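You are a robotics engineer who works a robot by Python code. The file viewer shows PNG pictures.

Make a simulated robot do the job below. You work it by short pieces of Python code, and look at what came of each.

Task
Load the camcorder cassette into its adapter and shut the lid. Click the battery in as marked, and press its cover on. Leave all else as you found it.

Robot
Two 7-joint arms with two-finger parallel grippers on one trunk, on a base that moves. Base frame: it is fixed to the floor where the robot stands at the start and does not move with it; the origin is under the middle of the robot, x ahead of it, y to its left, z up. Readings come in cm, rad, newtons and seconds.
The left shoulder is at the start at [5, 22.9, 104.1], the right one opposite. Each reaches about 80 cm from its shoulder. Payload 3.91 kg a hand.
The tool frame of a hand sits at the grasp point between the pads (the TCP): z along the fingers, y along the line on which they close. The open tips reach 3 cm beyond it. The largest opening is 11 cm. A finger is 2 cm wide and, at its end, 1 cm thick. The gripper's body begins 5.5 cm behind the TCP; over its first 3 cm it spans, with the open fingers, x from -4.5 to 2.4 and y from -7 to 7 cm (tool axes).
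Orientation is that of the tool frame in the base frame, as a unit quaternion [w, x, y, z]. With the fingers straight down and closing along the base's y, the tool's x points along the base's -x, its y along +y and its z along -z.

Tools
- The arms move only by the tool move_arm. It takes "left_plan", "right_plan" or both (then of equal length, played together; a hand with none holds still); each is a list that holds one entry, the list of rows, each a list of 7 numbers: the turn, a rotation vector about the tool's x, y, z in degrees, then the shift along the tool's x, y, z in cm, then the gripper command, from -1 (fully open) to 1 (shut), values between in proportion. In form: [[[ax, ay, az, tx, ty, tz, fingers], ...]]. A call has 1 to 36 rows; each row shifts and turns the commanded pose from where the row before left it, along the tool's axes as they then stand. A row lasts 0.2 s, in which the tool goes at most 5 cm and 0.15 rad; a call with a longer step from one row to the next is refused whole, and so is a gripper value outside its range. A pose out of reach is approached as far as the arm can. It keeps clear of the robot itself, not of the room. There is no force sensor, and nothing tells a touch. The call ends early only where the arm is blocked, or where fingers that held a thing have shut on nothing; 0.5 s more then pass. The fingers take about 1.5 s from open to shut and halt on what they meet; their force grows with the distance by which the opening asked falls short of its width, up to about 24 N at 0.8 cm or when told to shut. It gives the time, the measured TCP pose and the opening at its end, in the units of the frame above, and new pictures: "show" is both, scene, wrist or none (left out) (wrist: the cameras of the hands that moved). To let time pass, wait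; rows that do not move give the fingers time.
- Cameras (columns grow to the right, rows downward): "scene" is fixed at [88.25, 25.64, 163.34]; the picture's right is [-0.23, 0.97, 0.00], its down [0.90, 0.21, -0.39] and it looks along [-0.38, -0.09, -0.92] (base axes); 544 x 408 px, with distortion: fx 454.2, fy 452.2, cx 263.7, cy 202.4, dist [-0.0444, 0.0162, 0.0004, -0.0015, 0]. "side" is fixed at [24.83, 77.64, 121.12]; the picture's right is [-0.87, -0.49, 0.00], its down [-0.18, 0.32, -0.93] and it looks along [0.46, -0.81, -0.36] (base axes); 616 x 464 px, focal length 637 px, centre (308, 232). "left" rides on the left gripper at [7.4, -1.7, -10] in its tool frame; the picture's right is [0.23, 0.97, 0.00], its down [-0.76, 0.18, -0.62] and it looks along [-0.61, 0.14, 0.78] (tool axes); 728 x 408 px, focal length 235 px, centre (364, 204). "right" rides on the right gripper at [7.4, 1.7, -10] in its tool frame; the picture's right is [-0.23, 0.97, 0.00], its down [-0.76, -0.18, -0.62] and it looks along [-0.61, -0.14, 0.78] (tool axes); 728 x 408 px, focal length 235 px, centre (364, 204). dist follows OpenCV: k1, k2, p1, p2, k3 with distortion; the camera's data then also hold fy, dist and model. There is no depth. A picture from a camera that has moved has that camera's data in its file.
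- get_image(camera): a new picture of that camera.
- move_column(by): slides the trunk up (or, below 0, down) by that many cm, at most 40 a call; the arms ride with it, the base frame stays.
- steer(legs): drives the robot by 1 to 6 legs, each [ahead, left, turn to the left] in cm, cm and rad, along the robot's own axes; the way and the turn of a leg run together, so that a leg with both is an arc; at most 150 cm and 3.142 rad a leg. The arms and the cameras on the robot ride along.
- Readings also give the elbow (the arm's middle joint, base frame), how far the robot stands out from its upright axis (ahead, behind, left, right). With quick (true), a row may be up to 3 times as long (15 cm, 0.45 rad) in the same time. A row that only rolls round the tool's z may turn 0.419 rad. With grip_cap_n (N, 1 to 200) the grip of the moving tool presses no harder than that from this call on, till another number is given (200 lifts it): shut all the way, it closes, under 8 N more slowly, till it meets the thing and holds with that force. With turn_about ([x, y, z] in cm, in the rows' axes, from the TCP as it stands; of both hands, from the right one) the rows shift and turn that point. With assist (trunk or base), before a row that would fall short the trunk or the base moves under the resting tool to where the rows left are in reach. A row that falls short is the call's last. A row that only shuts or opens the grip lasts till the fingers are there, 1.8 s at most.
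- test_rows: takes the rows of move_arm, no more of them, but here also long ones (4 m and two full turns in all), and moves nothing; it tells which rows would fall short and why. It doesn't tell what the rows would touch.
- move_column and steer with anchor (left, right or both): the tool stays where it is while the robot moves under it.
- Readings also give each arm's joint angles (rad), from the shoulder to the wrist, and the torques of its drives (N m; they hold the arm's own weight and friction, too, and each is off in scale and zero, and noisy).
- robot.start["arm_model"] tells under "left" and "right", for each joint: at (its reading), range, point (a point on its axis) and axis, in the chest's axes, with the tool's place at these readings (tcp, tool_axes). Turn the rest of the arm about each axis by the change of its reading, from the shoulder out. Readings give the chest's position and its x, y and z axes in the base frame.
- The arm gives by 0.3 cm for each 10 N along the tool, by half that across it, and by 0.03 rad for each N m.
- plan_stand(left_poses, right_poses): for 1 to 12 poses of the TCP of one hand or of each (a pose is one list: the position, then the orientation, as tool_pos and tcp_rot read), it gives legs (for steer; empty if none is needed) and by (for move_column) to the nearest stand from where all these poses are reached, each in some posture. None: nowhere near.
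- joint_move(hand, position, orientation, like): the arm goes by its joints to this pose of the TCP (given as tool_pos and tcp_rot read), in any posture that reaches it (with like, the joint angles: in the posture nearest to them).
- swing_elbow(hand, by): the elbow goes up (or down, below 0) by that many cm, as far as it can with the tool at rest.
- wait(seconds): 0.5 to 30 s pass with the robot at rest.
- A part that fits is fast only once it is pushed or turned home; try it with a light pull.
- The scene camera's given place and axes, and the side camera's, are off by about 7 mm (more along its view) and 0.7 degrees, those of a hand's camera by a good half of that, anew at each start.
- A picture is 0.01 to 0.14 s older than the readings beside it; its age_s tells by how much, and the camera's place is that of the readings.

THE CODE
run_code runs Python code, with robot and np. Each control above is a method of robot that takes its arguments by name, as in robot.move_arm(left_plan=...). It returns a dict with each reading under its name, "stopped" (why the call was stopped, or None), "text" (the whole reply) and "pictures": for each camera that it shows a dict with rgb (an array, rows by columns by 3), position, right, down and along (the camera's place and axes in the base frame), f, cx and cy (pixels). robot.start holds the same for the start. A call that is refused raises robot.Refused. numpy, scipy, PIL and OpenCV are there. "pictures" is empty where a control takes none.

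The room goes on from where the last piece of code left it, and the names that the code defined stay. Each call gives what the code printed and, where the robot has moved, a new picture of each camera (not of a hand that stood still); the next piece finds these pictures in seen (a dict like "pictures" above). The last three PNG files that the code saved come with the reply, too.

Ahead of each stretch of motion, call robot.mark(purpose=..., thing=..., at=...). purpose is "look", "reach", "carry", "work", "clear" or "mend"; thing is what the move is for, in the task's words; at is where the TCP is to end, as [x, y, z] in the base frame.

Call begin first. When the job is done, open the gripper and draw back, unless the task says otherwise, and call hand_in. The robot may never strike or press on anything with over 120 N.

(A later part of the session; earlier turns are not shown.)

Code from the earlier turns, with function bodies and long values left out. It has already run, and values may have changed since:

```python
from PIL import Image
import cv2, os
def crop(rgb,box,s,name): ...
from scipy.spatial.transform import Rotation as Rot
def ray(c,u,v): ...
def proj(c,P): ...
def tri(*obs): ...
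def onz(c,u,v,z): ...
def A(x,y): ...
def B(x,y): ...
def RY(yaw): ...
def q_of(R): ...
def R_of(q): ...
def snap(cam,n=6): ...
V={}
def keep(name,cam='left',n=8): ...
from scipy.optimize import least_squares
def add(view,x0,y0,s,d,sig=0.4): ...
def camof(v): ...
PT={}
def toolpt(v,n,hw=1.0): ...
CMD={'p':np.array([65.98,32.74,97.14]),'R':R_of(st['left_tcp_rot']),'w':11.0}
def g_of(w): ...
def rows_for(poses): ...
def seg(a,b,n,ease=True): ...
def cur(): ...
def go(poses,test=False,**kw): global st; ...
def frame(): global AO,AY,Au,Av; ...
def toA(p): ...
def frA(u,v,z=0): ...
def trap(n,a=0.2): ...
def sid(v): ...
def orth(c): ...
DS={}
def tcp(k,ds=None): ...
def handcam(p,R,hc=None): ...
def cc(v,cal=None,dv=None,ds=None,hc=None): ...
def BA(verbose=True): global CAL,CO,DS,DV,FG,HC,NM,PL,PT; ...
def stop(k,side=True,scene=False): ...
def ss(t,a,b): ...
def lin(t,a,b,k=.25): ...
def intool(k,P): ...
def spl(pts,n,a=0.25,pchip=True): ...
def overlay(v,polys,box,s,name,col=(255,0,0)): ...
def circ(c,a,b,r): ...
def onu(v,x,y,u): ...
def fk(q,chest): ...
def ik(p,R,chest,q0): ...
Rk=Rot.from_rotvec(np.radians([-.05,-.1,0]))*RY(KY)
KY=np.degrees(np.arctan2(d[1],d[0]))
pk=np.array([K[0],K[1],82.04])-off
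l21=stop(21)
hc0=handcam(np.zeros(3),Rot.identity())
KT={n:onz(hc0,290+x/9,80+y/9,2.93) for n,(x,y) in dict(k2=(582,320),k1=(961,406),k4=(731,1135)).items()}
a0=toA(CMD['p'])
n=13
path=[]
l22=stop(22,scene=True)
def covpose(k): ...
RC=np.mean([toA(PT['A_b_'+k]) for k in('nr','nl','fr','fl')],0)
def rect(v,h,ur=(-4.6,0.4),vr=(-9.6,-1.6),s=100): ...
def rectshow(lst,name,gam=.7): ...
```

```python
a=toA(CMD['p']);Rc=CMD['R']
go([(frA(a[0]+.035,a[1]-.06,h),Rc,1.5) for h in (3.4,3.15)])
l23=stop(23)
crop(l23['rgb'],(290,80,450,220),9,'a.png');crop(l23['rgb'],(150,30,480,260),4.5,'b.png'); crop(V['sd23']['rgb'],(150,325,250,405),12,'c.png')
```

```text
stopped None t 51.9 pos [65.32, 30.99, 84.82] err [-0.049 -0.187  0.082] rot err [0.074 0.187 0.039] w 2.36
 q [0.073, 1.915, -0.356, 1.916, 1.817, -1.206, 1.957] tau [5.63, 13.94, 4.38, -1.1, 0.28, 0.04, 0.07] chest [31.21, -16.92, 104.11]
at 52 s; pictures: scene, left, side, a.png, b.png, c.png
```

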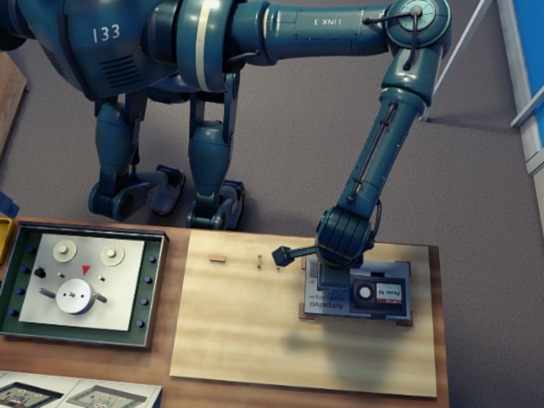

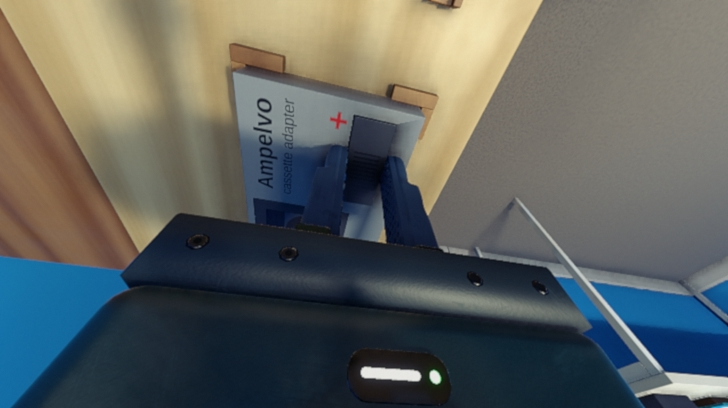

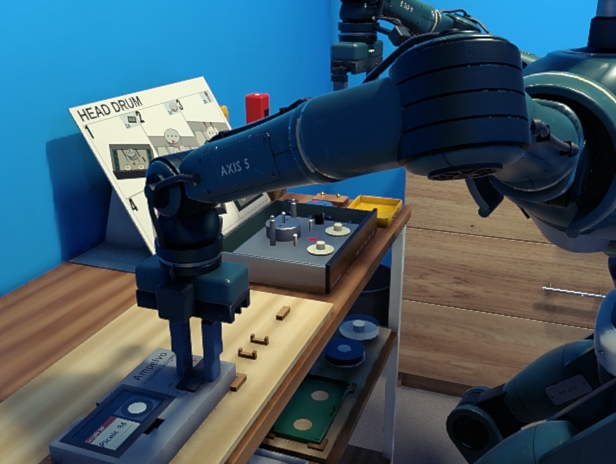

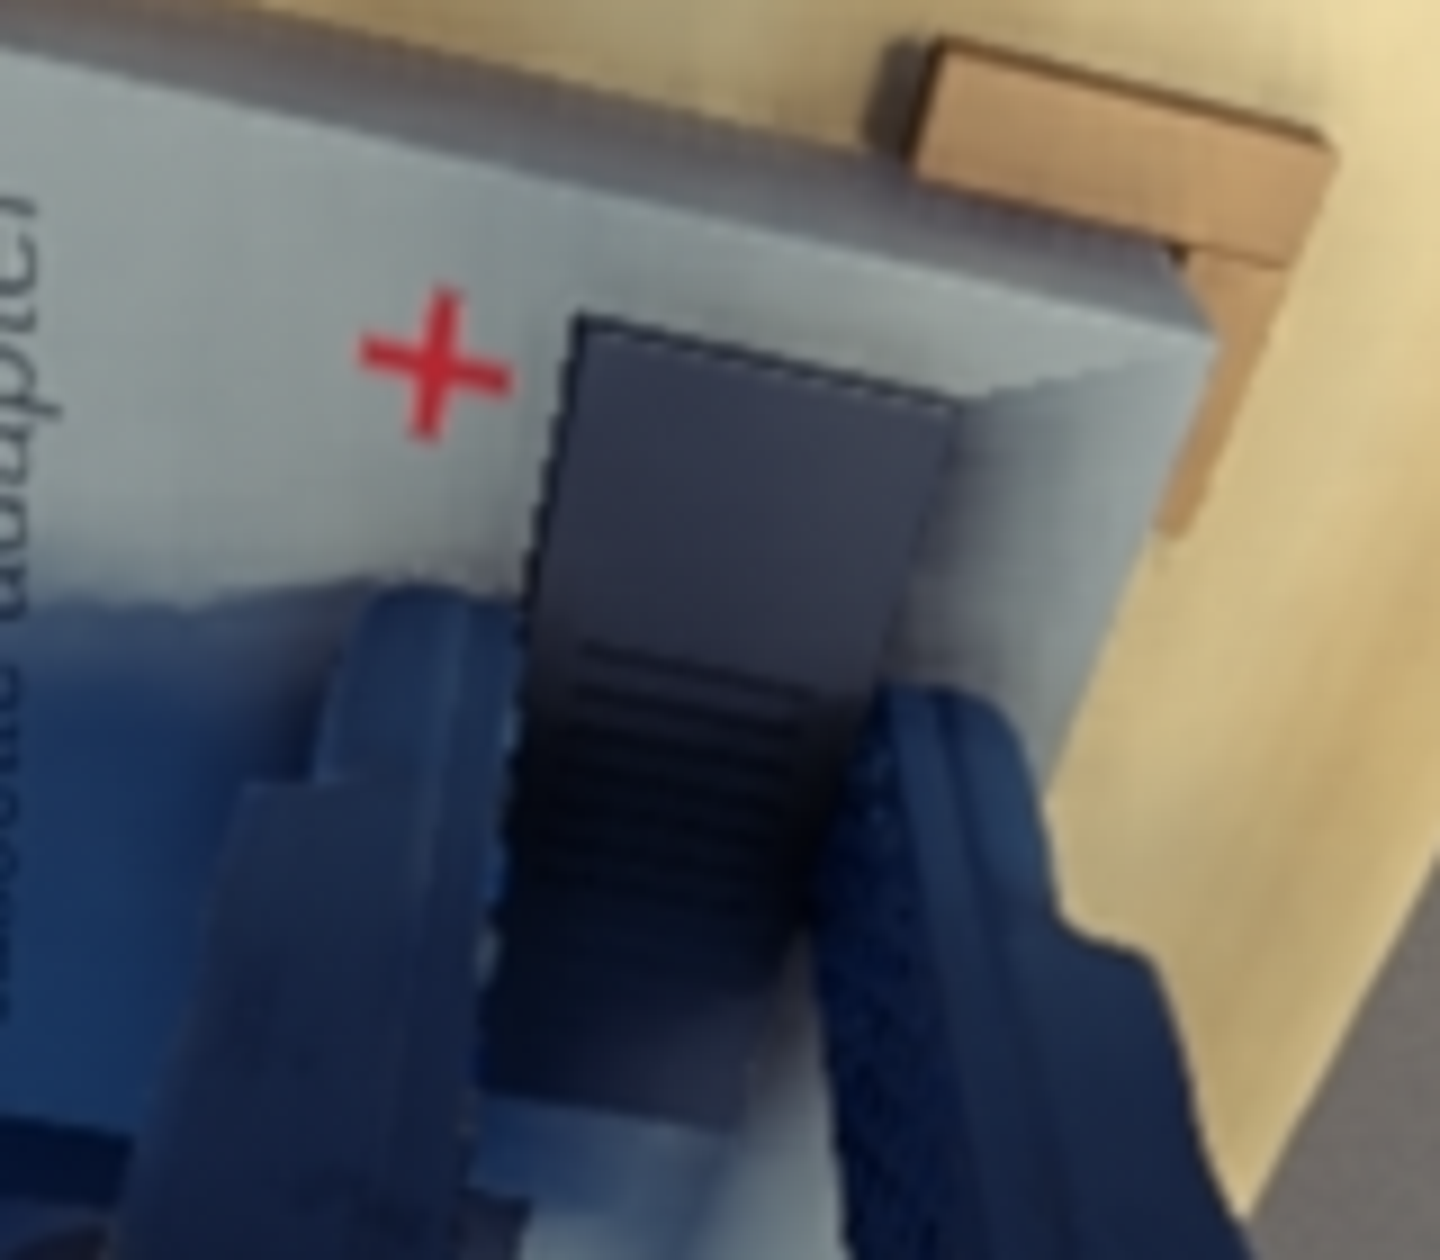

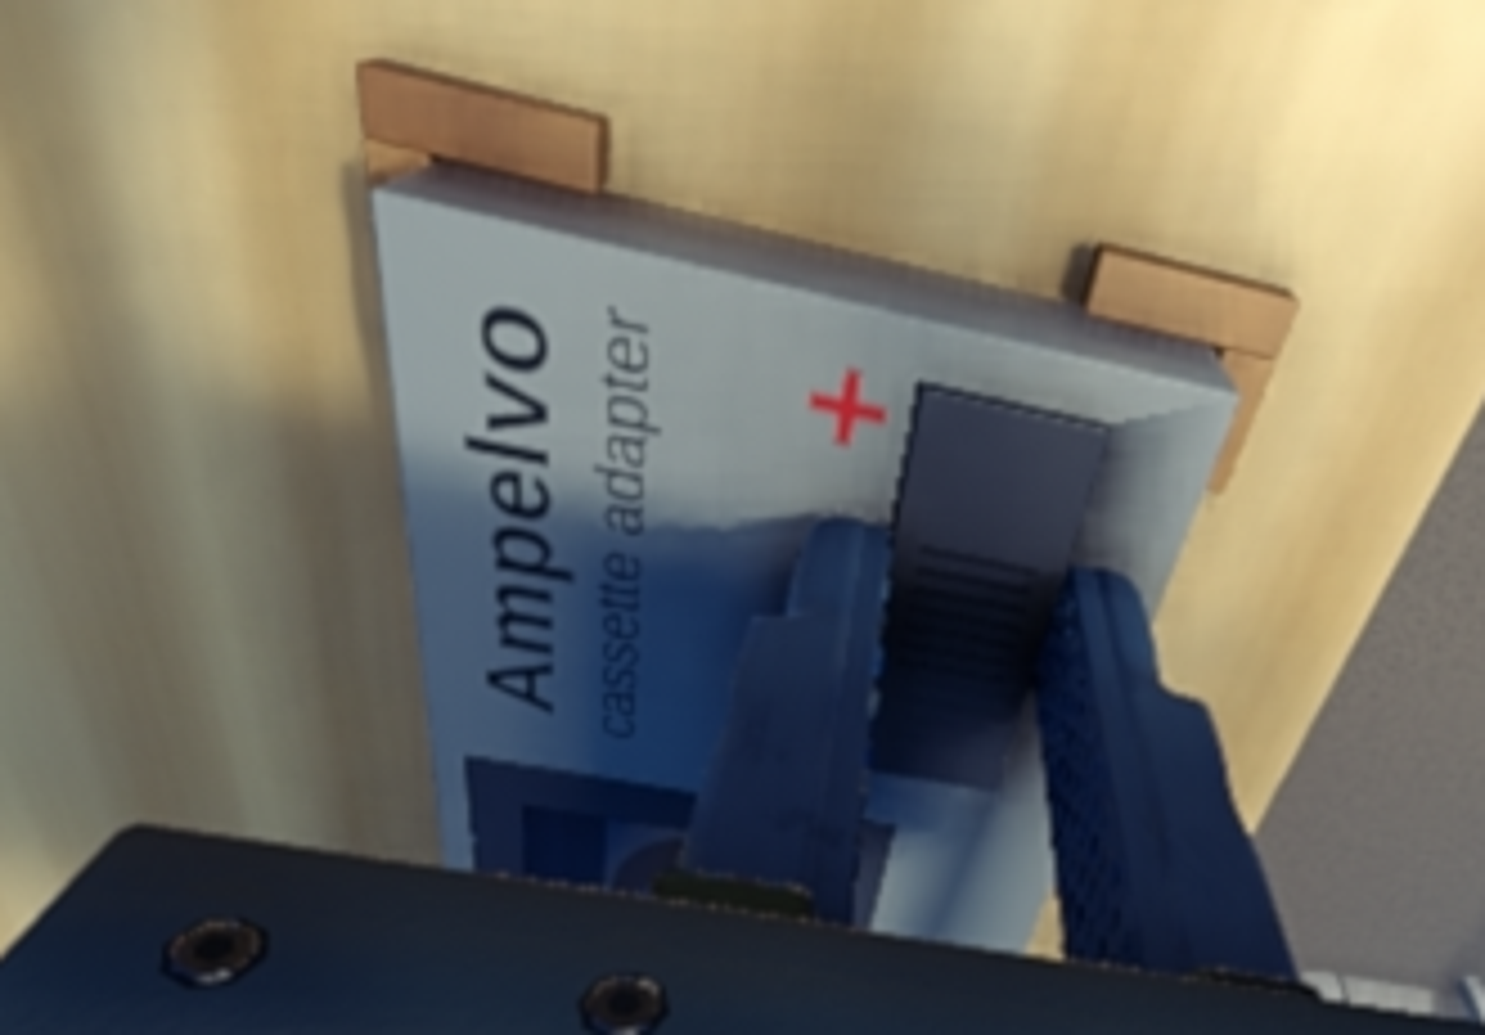

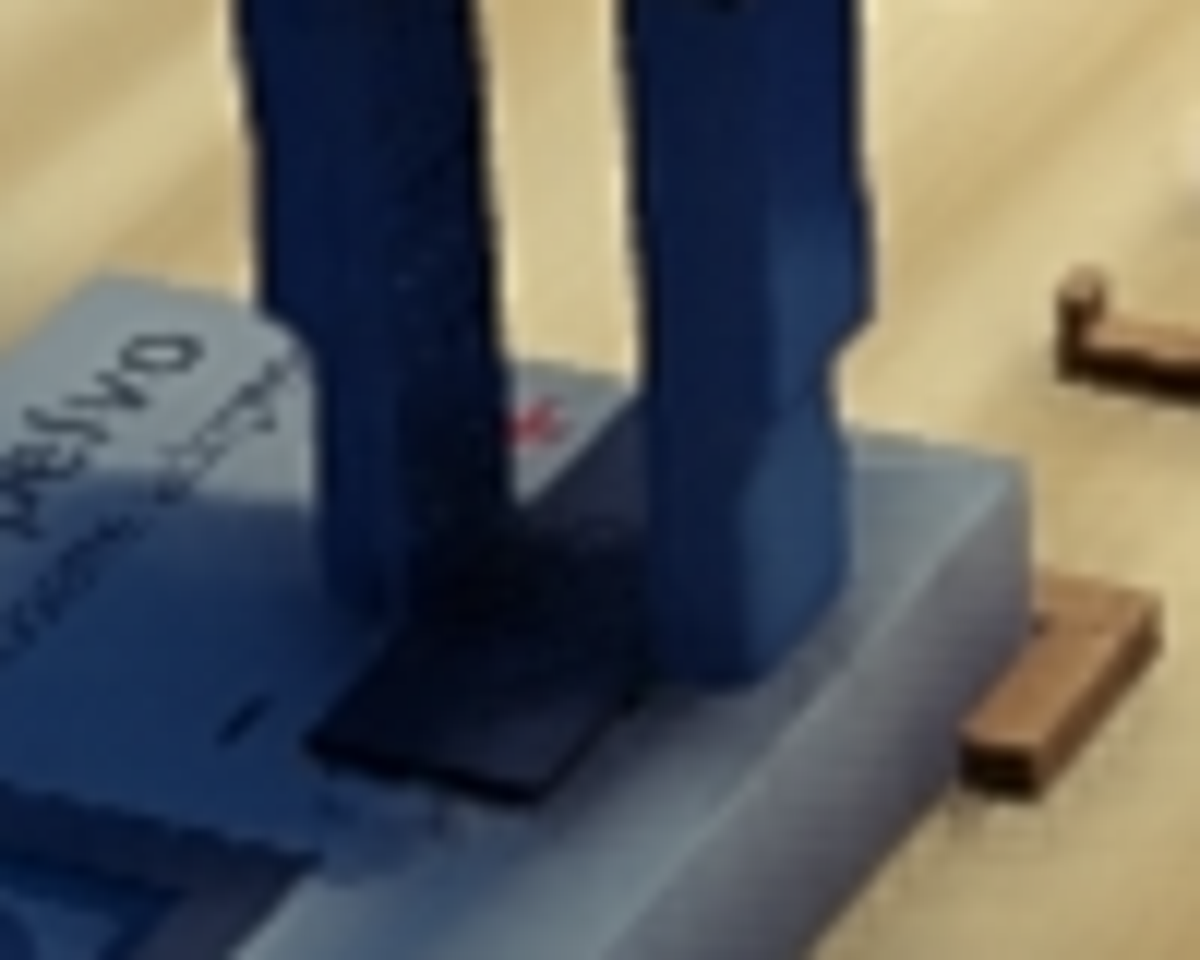

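```python
add('l23',290,80,9,dict(A_plus=(437,366),A_b_fr=(576,309),A_nr=(1221,340)))
add('l23',150,30,4.5,dict(A_fr=(372,190),A_bay_nr=(899,826),A_L=(464,755)))
BA(False)
RC=np.mean([toA(PT['A_b_'+k]) for k in('nr','nl','fr','fl')],0);print(RC)
print(covpose('23'),toA(tcp('23')[0]))
rectshow([('l15',.01),('l23',.01),('l23',covpose('23')[0][2])],'a.png');rectshow([('sd17',.01),('sd23',.01),('sd23',covpose('23')[0][2])],'c.png')
```

```text
l1 rms 0.28 [('w1', [0.3, -0.9])]
l10 rms 0.31 [('J_nr', [0.0, -0.9])]
l11 rms 0.26 []
l12 rms 0.44 [('A_nr', [1.1, 0.1])]
l13 rms 0.30 []
l14 rms 0.37 [('A_b_nr', [1.1, -0.4])]
l15 rms 0.28 []
l16 rms 0.28 []
l17 rms 0.42 [('A_b_nr', [0.2, 1.0]), ('J_f1', [0.1, -1.0])]
l18 rms 0.34 [('B_fr', [-0.8, 0.9])]
l19 rms 0.18 []
l2 rms 0.35 [('C_nr', [0.6, -1.0])]
l22 rms 0.13 []
l23 rms 0.20 []
l3 rms 0.26 []
l4 rms 0.21 []
l5 rms 0.27 []
l6 rms 0.25 []
l7 rms 0.24 [('T_pm', [-0.9, -0.5])]
l8 rms 0.20 []
r0 rms 0.29 []
r1 rms 0.24 []
sc0 rms 0.23 []
sd0 rms 0.25 []
sd1 rms 0.35 []
sd11 rms 0.20 []
sd2 rms 0.27 []
sd3 rms 0.24 []
sd7 rms 0.32 []
HC [-0.202 -0.047 -0.064 -0.163  0.008  0.489] [0.023 0.018 0.023 0.085 0.063 0.049] CO [-0.049  0.009 -0.025] FG [0.951 0.088]
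{'A': (81.601, 0.026), 'B': (79.014, 0.059), 'C': (81.103, 0.031), 'J': (81.304, 0.029), 'K': (79.237, 0.039), 's': (81.4, 0.043)}
20 [77.229 11.058 82.228] [-0.009  0.005 63.133] None
21 [77.29  11.179 83.388] [ 0.018  0.048 63.152] (array([-0.014,  0.045,  0.013]), array([0.04 , 0.148, 0.122]))
22 [65.253 31.201 85.278] [ 0.308 -0.126 99.236] (array([-0.072, -0.03 ,  0.001]), array([0.259, 0.234, 0.03 ]))
23 [65.3   31.084 84.771] [ 0.063  0.027 99.213] (array([-0.069, -0.094,  0.033]), array([0.018, 0.158, 0.006]))
AO [66.762 37.131 81.589] 99.21821378952818
[-2.399 -5.589  0.007]
(array([-2.406, -5.65 ,  0.252]), np.float64(0.041258355687617154)) [-2.412 -5.735  3.182]
at 52 s; pictures: a.png, c.png
```

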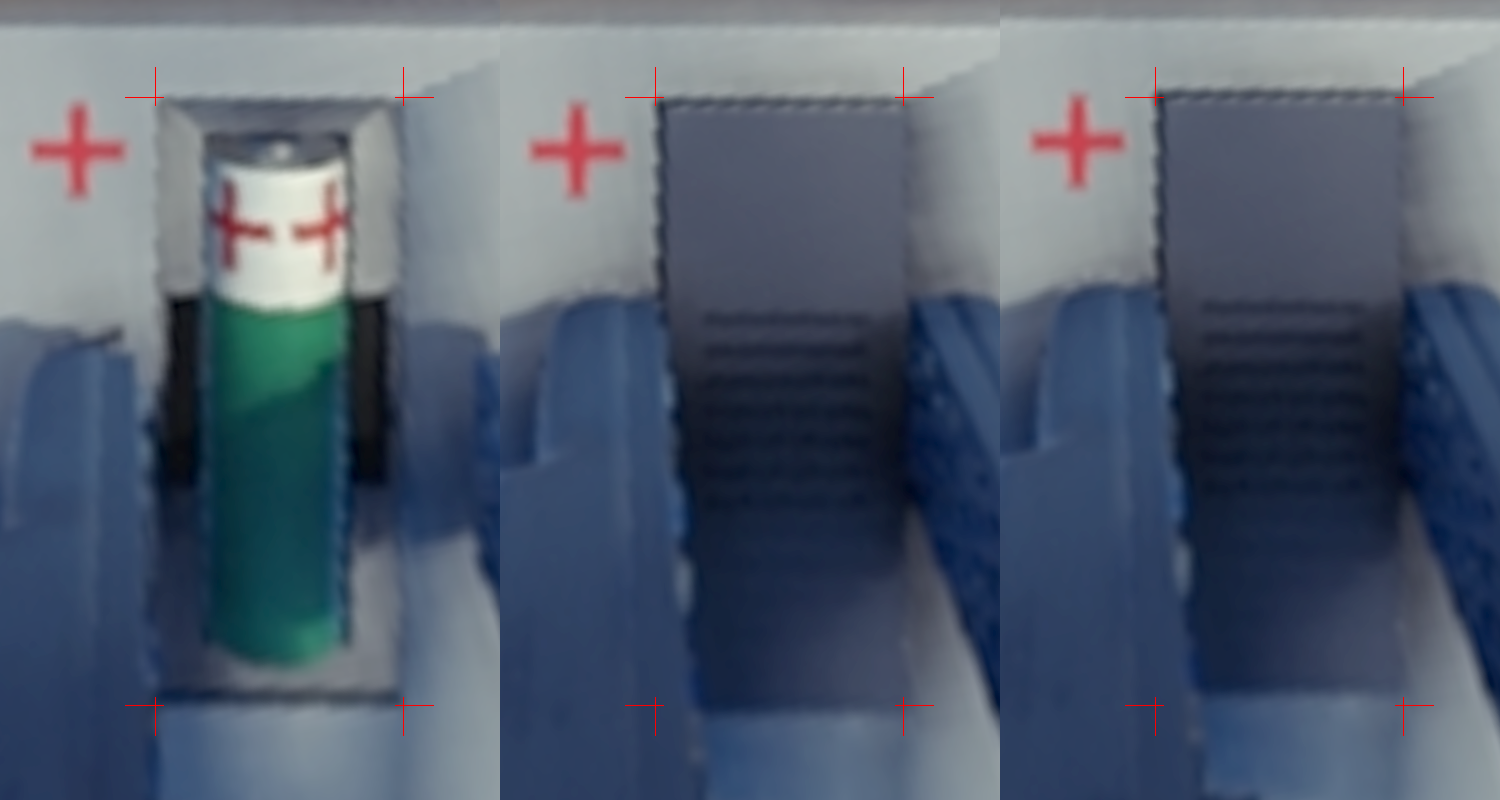

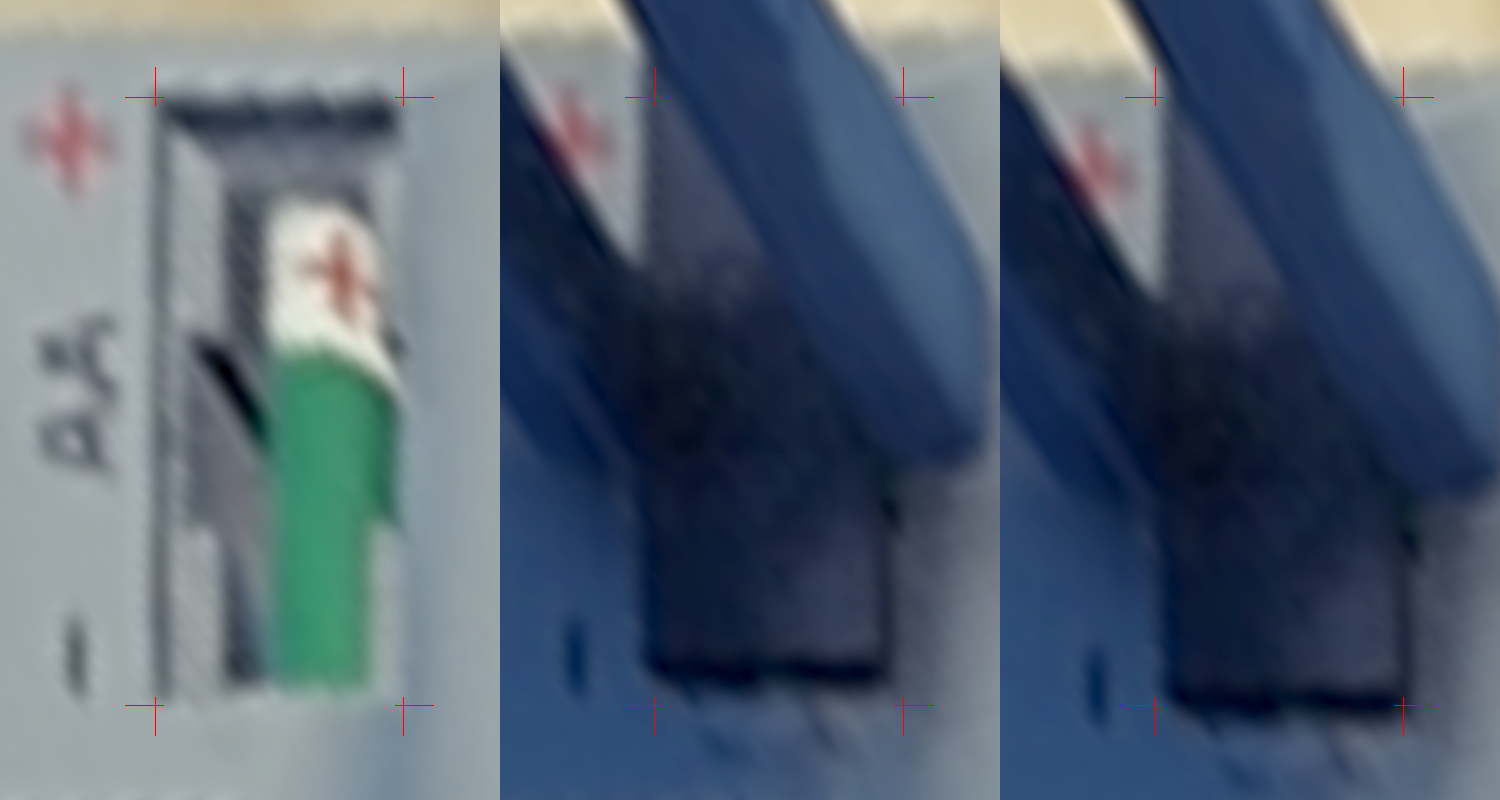

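```python
a=toA(CMD['p'])
go([(frA(a[0]+.005,a[1]+.07,3.07),Rc,1.5)])
l24=stop(24)
from scipy.ndimage import map_coordinates, gaussian_filter
def relfit(ref,k):
    uu,vv=np.meshgrid(np.arange(-.9,5.4,.05),np.arange(-9.2,-6.3,.05)); P1=np.stack([uu.ravel(),vv.ravel()],1)
    uu,vv=np.meshgrid(np.arange(2.2,4.9,.05),np.arange(-6.3,-1.0,.05)); P1=np.r_[P1,np.stack([uu.ravel(),vv.ravel()],1)]
    P1=P1[P1[:,0]<4.95]
    P=AO+P1[:,:1]*Au+P1[:,1:]*Av+[0,0,.01]
    def prep(v): g=np.log(V[v]['rgbf'][...,1]+10); return gaussian_filter(g,.8)-gaussian_filter(g,3)
    g0,g1=prep('l'+ref),prep('l'+k);q=proj(cc('l'+ref),P)-.5;t=map_coordinates(g0,[q[:,1],q[:,0]],order=3);p0,Rr=tcp(ref)
    def f(x):
        q=proj(handcam(p0+x[:3],Rot.from_rotvec(np.radians(x[3:]))*Rr),P)-.5
        return np.r_[(map_coordinates(g1,[q[:,1],q[:,0]],order=1)-t)/.1,x[3:]/.15]
    s=least_squares(f,np.r_[V['l'+k]['cmd'][0]-V['l'+ref]['cmd'][0],0,0,0],diff_step=None,x_scale=.05,loss='soft_l1',f_scale=.3)
    R=Rot.from_rotvec(np.radians(s.x[3:]))*Rr;DS[k]=np.r_[p0+s.x[:3]-V['l'+k]['tp'],np.degrees((R*R_of(V['l'+k]['tq']).inv()).as_rotvec())];return s.x
print(relfit('23','24'),covpose('24'))
rectshow([('l15',.01),('l24',.01),('l24',covpose('24')[0][2])],'a.png');rectshow([('sd17',.01),('sd24',.01),('sd24',covpose('24')[0][2])],'c.png')
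```

```text
stopped None t 52.7 pos [65.24, 31.23, 84.67] err [-0.123 -0.017  0.011] rot err [-0.     0.1    0.038] w 2.36
 q [0.073, 1.911, -0.356, 1.911, 1.817, -1.208, 1.953] tau [4.57, 13.44, 4.38, -1.53, -0.22, 0.36, 0.1] chest [31.16, -16.96, 103.98]
[-0.026  0.075 -0.084 -0.067 -0.348 -0.011] (array([-2.402, -5.578,  0.169]), np.float64(0.030388847179210643))
at 53 s; pictures: scene, side, a.png, c.png
```

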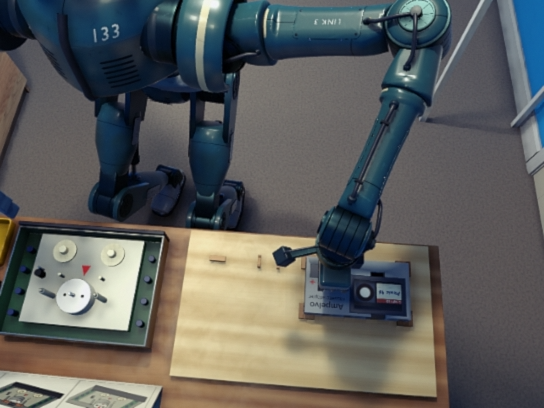

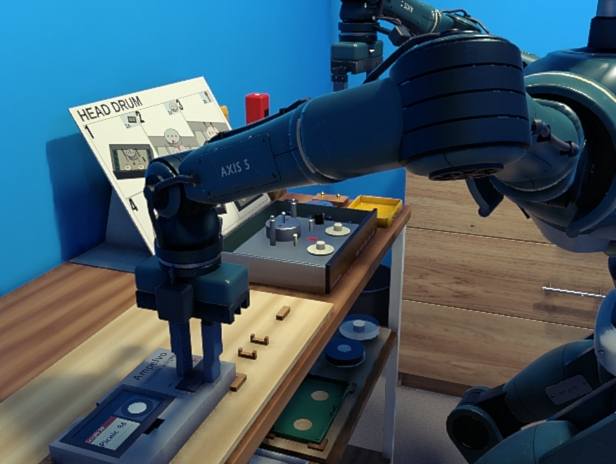

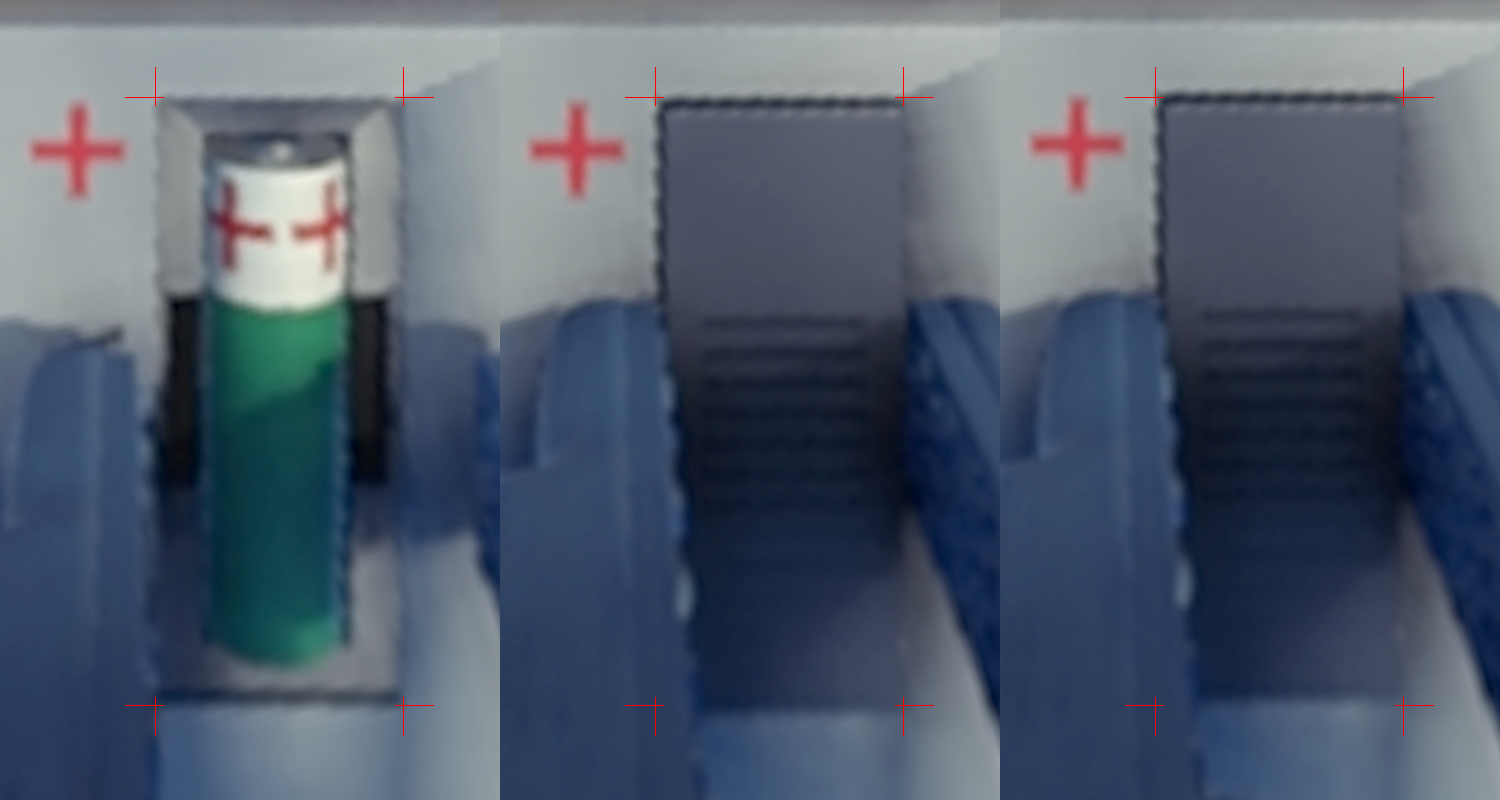

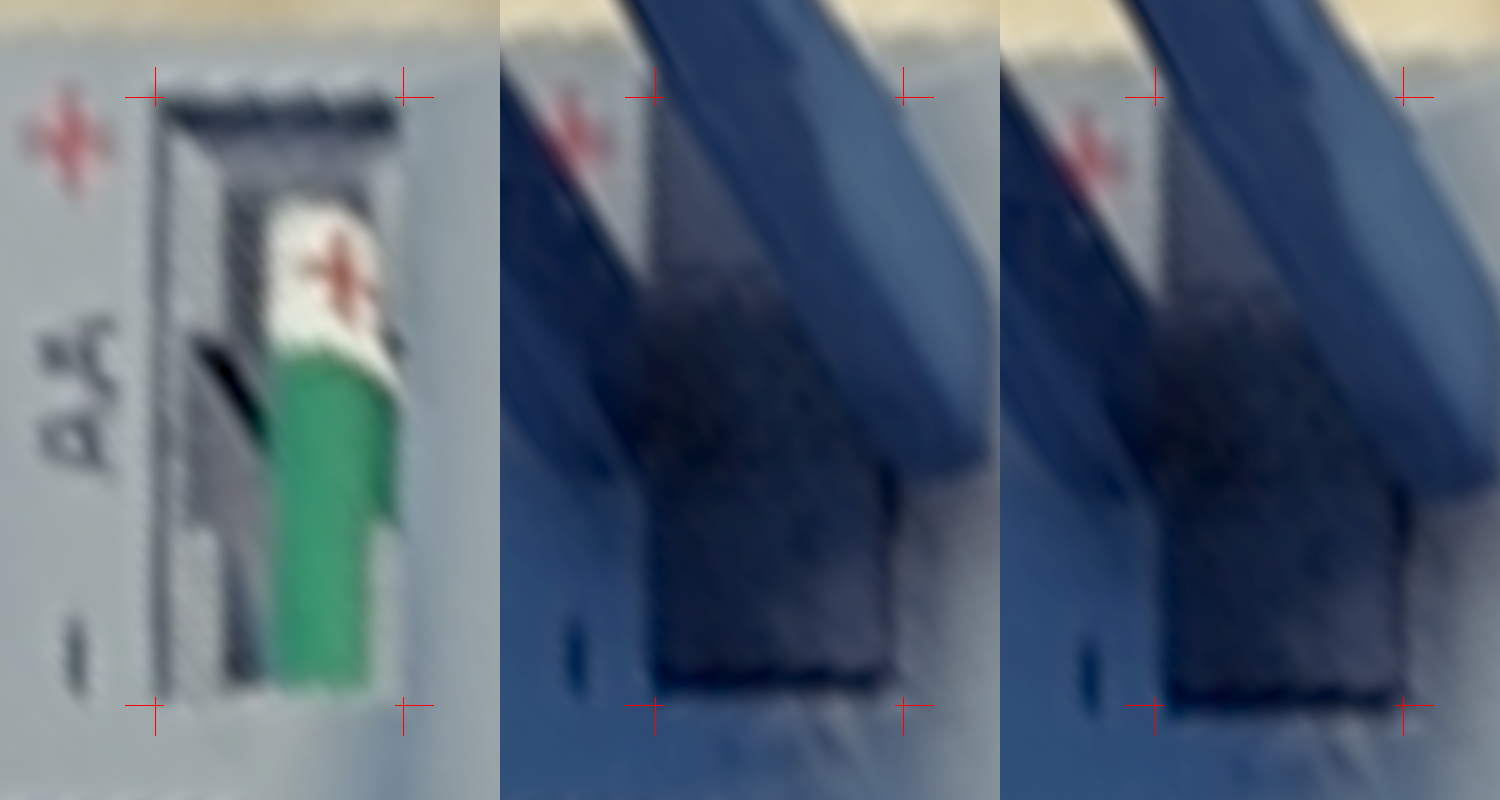

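```python
a=toA(CMD['p'])
robot.mark(purpose='clear',thing='battery cover',at=frA(a[0],a[1],3.9).round(1).tolist())
go([(frA(a[0],a[1],3.07),Rc,3.0),(frA(a[0],a[1],3.45),Rc,3.0),(frA(a[0],a[1],3.9),Rc,3.0)])
l25=stop(25)
print(relfit('22','25'))
rectshow([('l15',.01),('l24',.01),('l25',.01)],'a.png');rectshow([('sd17',.01),('sd24',.01),('sd25',.01)],'c.png');crop(l25['rgb'],(290,80,450,220),9,'b.png')
```

```text
stopped None t 53.9 pos [65.33, 31.24, 85.36] err [-0.033 -0.007 -0.129] rot err [-0.     0.1    0.038] w 3.07
 q [0.089, 1.923, -0.356, 1.913, 1.834, -1.218, 1.948] tau [5.8, 15.21, 4.46, -0.89, 0.13, -0.04, 0.08] chest [31.19, -16.95, 103.97]
[ 0.022 -0.047  0.163 -0.374 -0.049 -0.01 ]
at 54 s; pictures: scene, left, side, a.png, c.png, b.png
```

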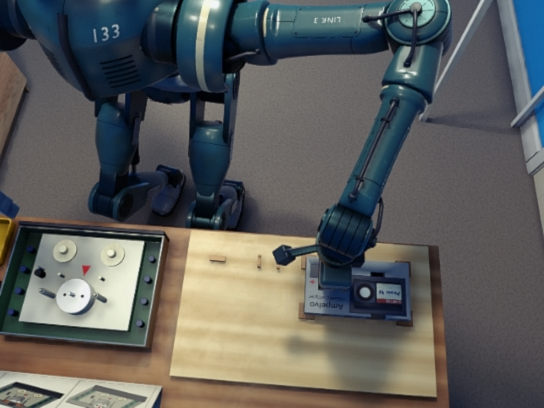

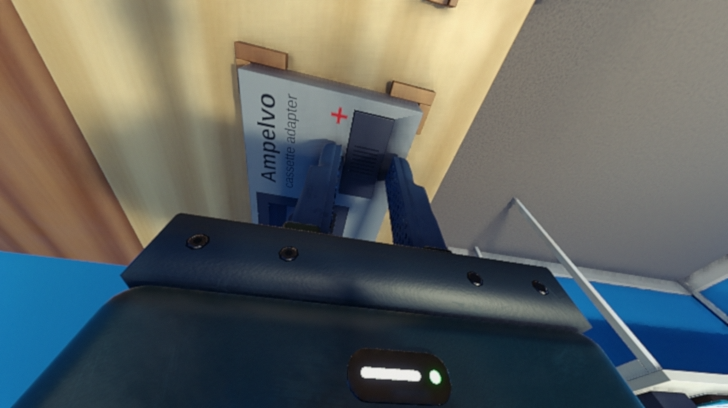

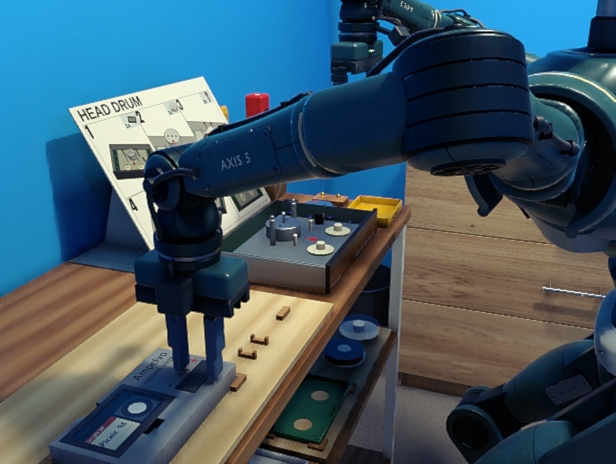

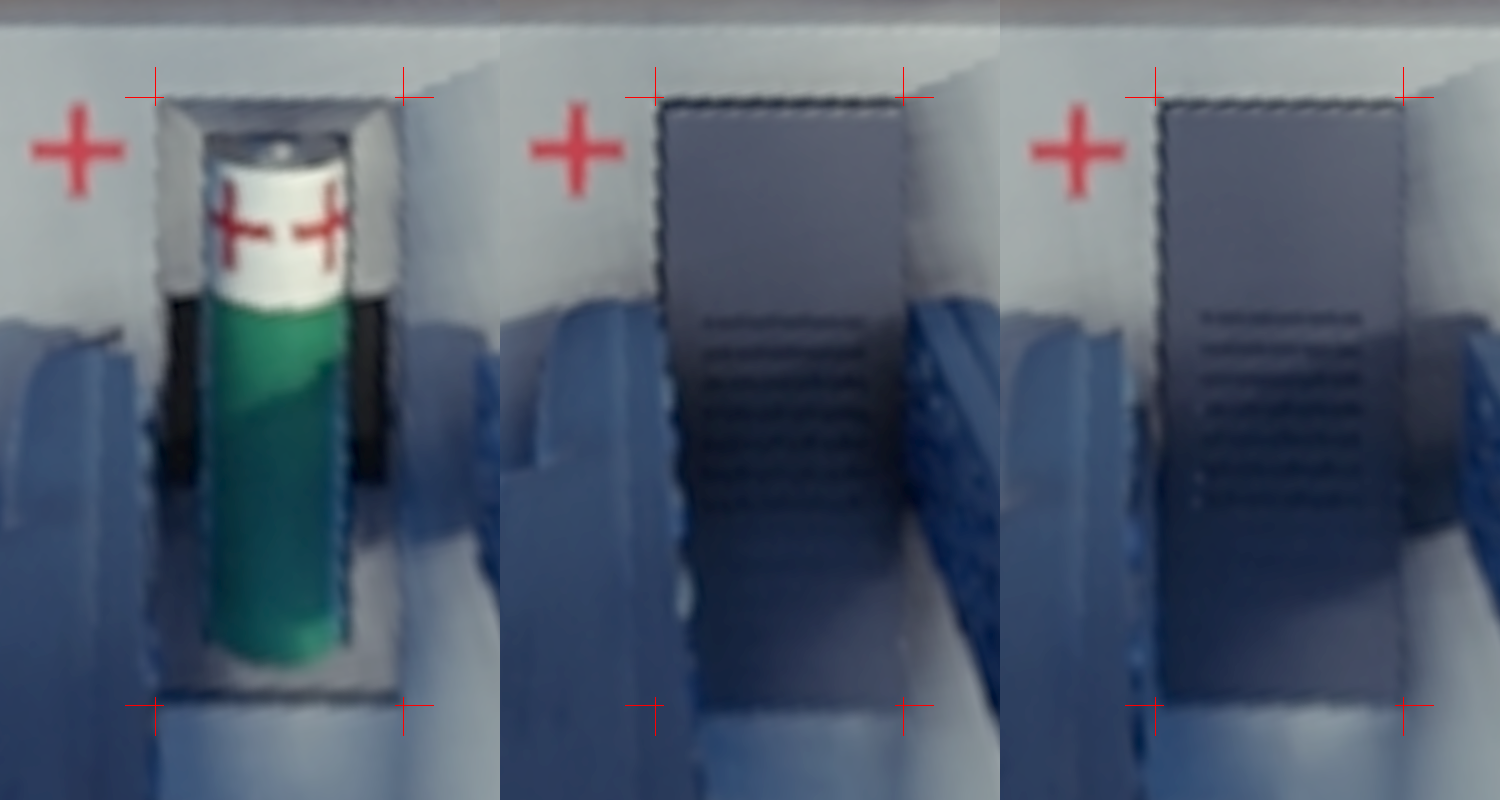

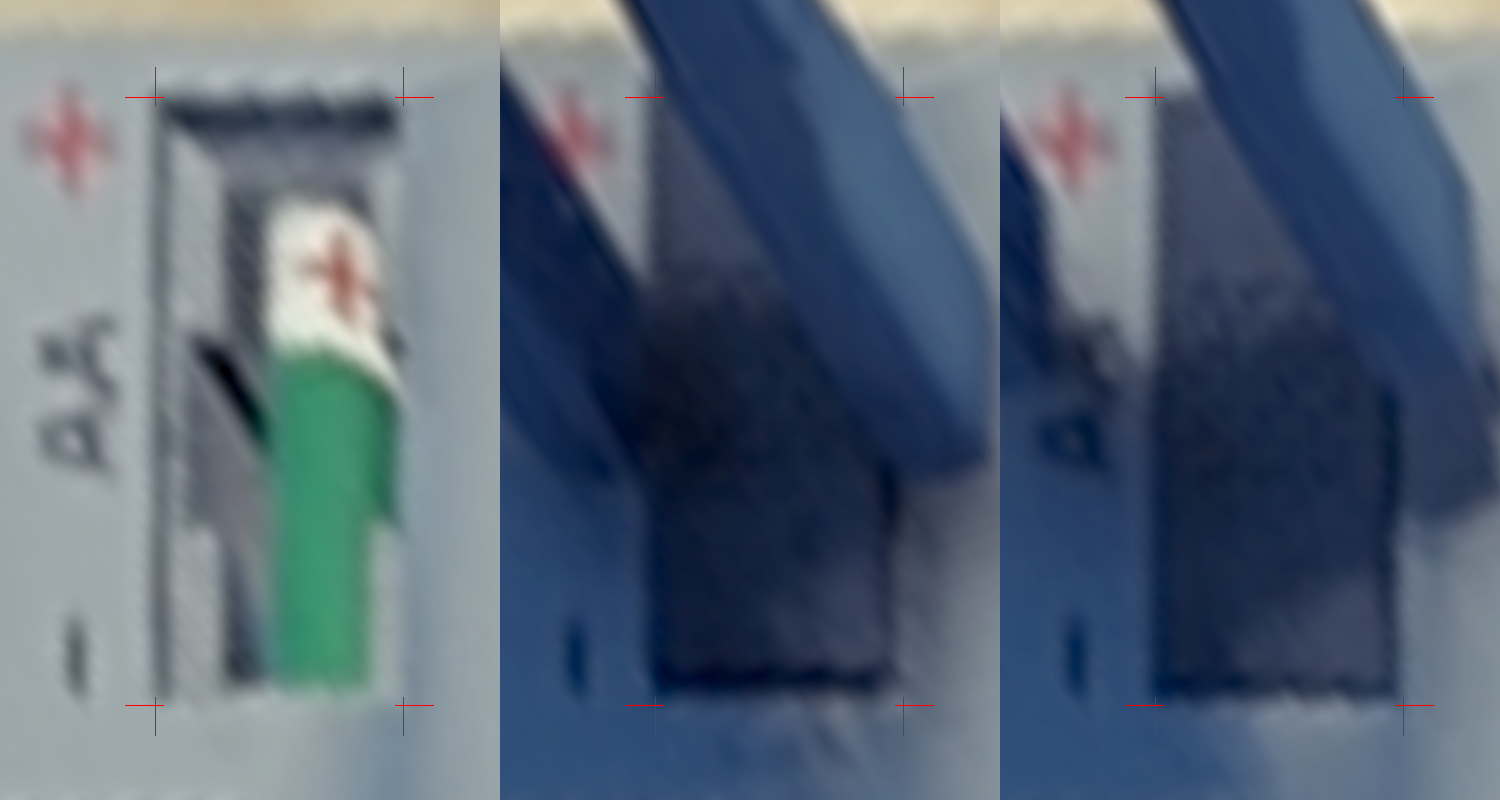

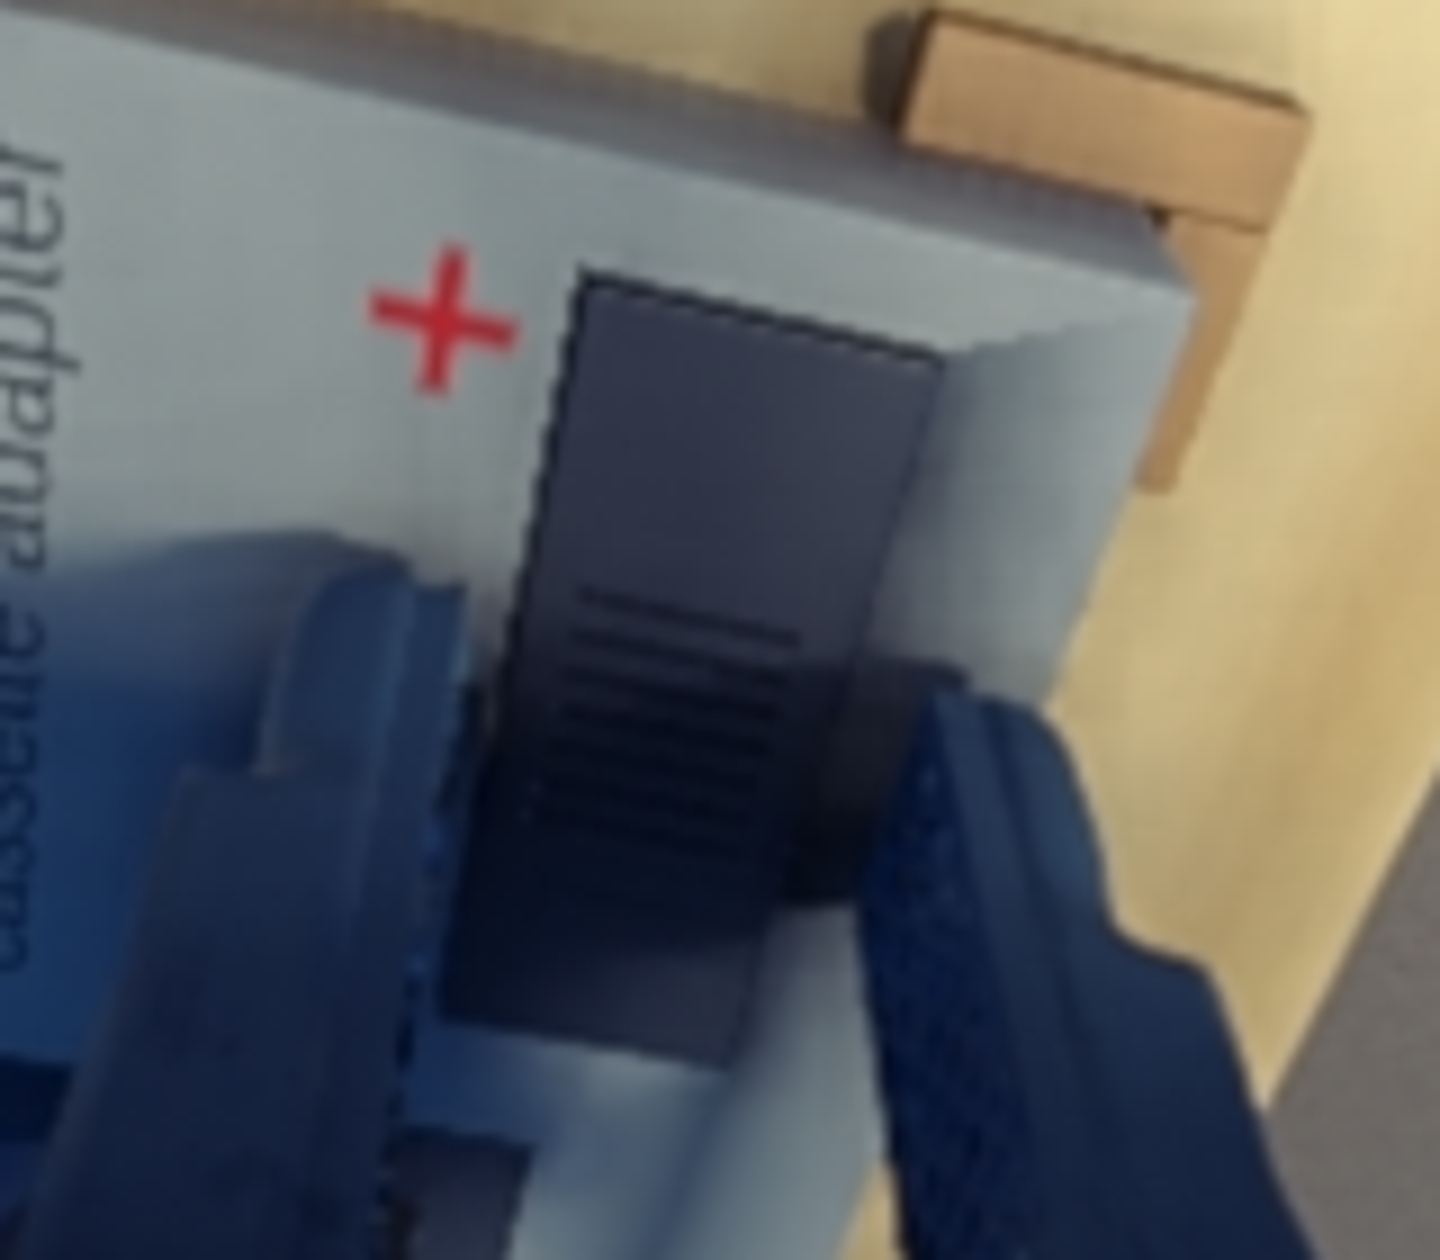

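```python
a=toA(CMD['p'])
robot.mark(purpose='work',thing='battery cover',at=frA(RC[0],RC[1],3.0).round(1).tolist())
go([(frA(a[0]+.02,a[1]+.05,h),Rc,0.0) for h in (3.88,3.82,3.7,3.5,3.25,2.95,2.65,2.4)],grip_cap_n=16)
l26=stop(26)
l26['cmd']=(frA(a[0]+.02,a[1]+.05,3.05),Rc,0)
print(relfit('23','26'),toA(tcp('26')[0]),toA(tcp('24')[0]))
rectshow([('l15',.01),('l25',.01),('l26',.01)],'a.png');rectshow([('sd17',.01),('sd25',.01),('sd26',.01)],'c.png');crop(l26['rgb'],(290,80,450,220),9,'b.png')
```

```text
stopped None t 56.5 pos [65.35, 31.26, 84.61] err [-0.025 -0.04   0.621] rot err [0.087 0.026 0.126] w 0.02
 q [0.073, 1.908, -0.36, 1.909, 1.812, -1.206, 1.953] tau [1.95, 8.49, 2.0, -0.32, -0.04, 0.61, 0.09] chest [31.07, -16.91, 104.12]
[-0.018  0.152 -0.053 -0.006 -0.116  0.016] [-2.406 -5.582  3.13 ] [-2.426 -5.656  3.099]
at 57 s; pictures: scene, left, side, a.png, c.png, b.png
```

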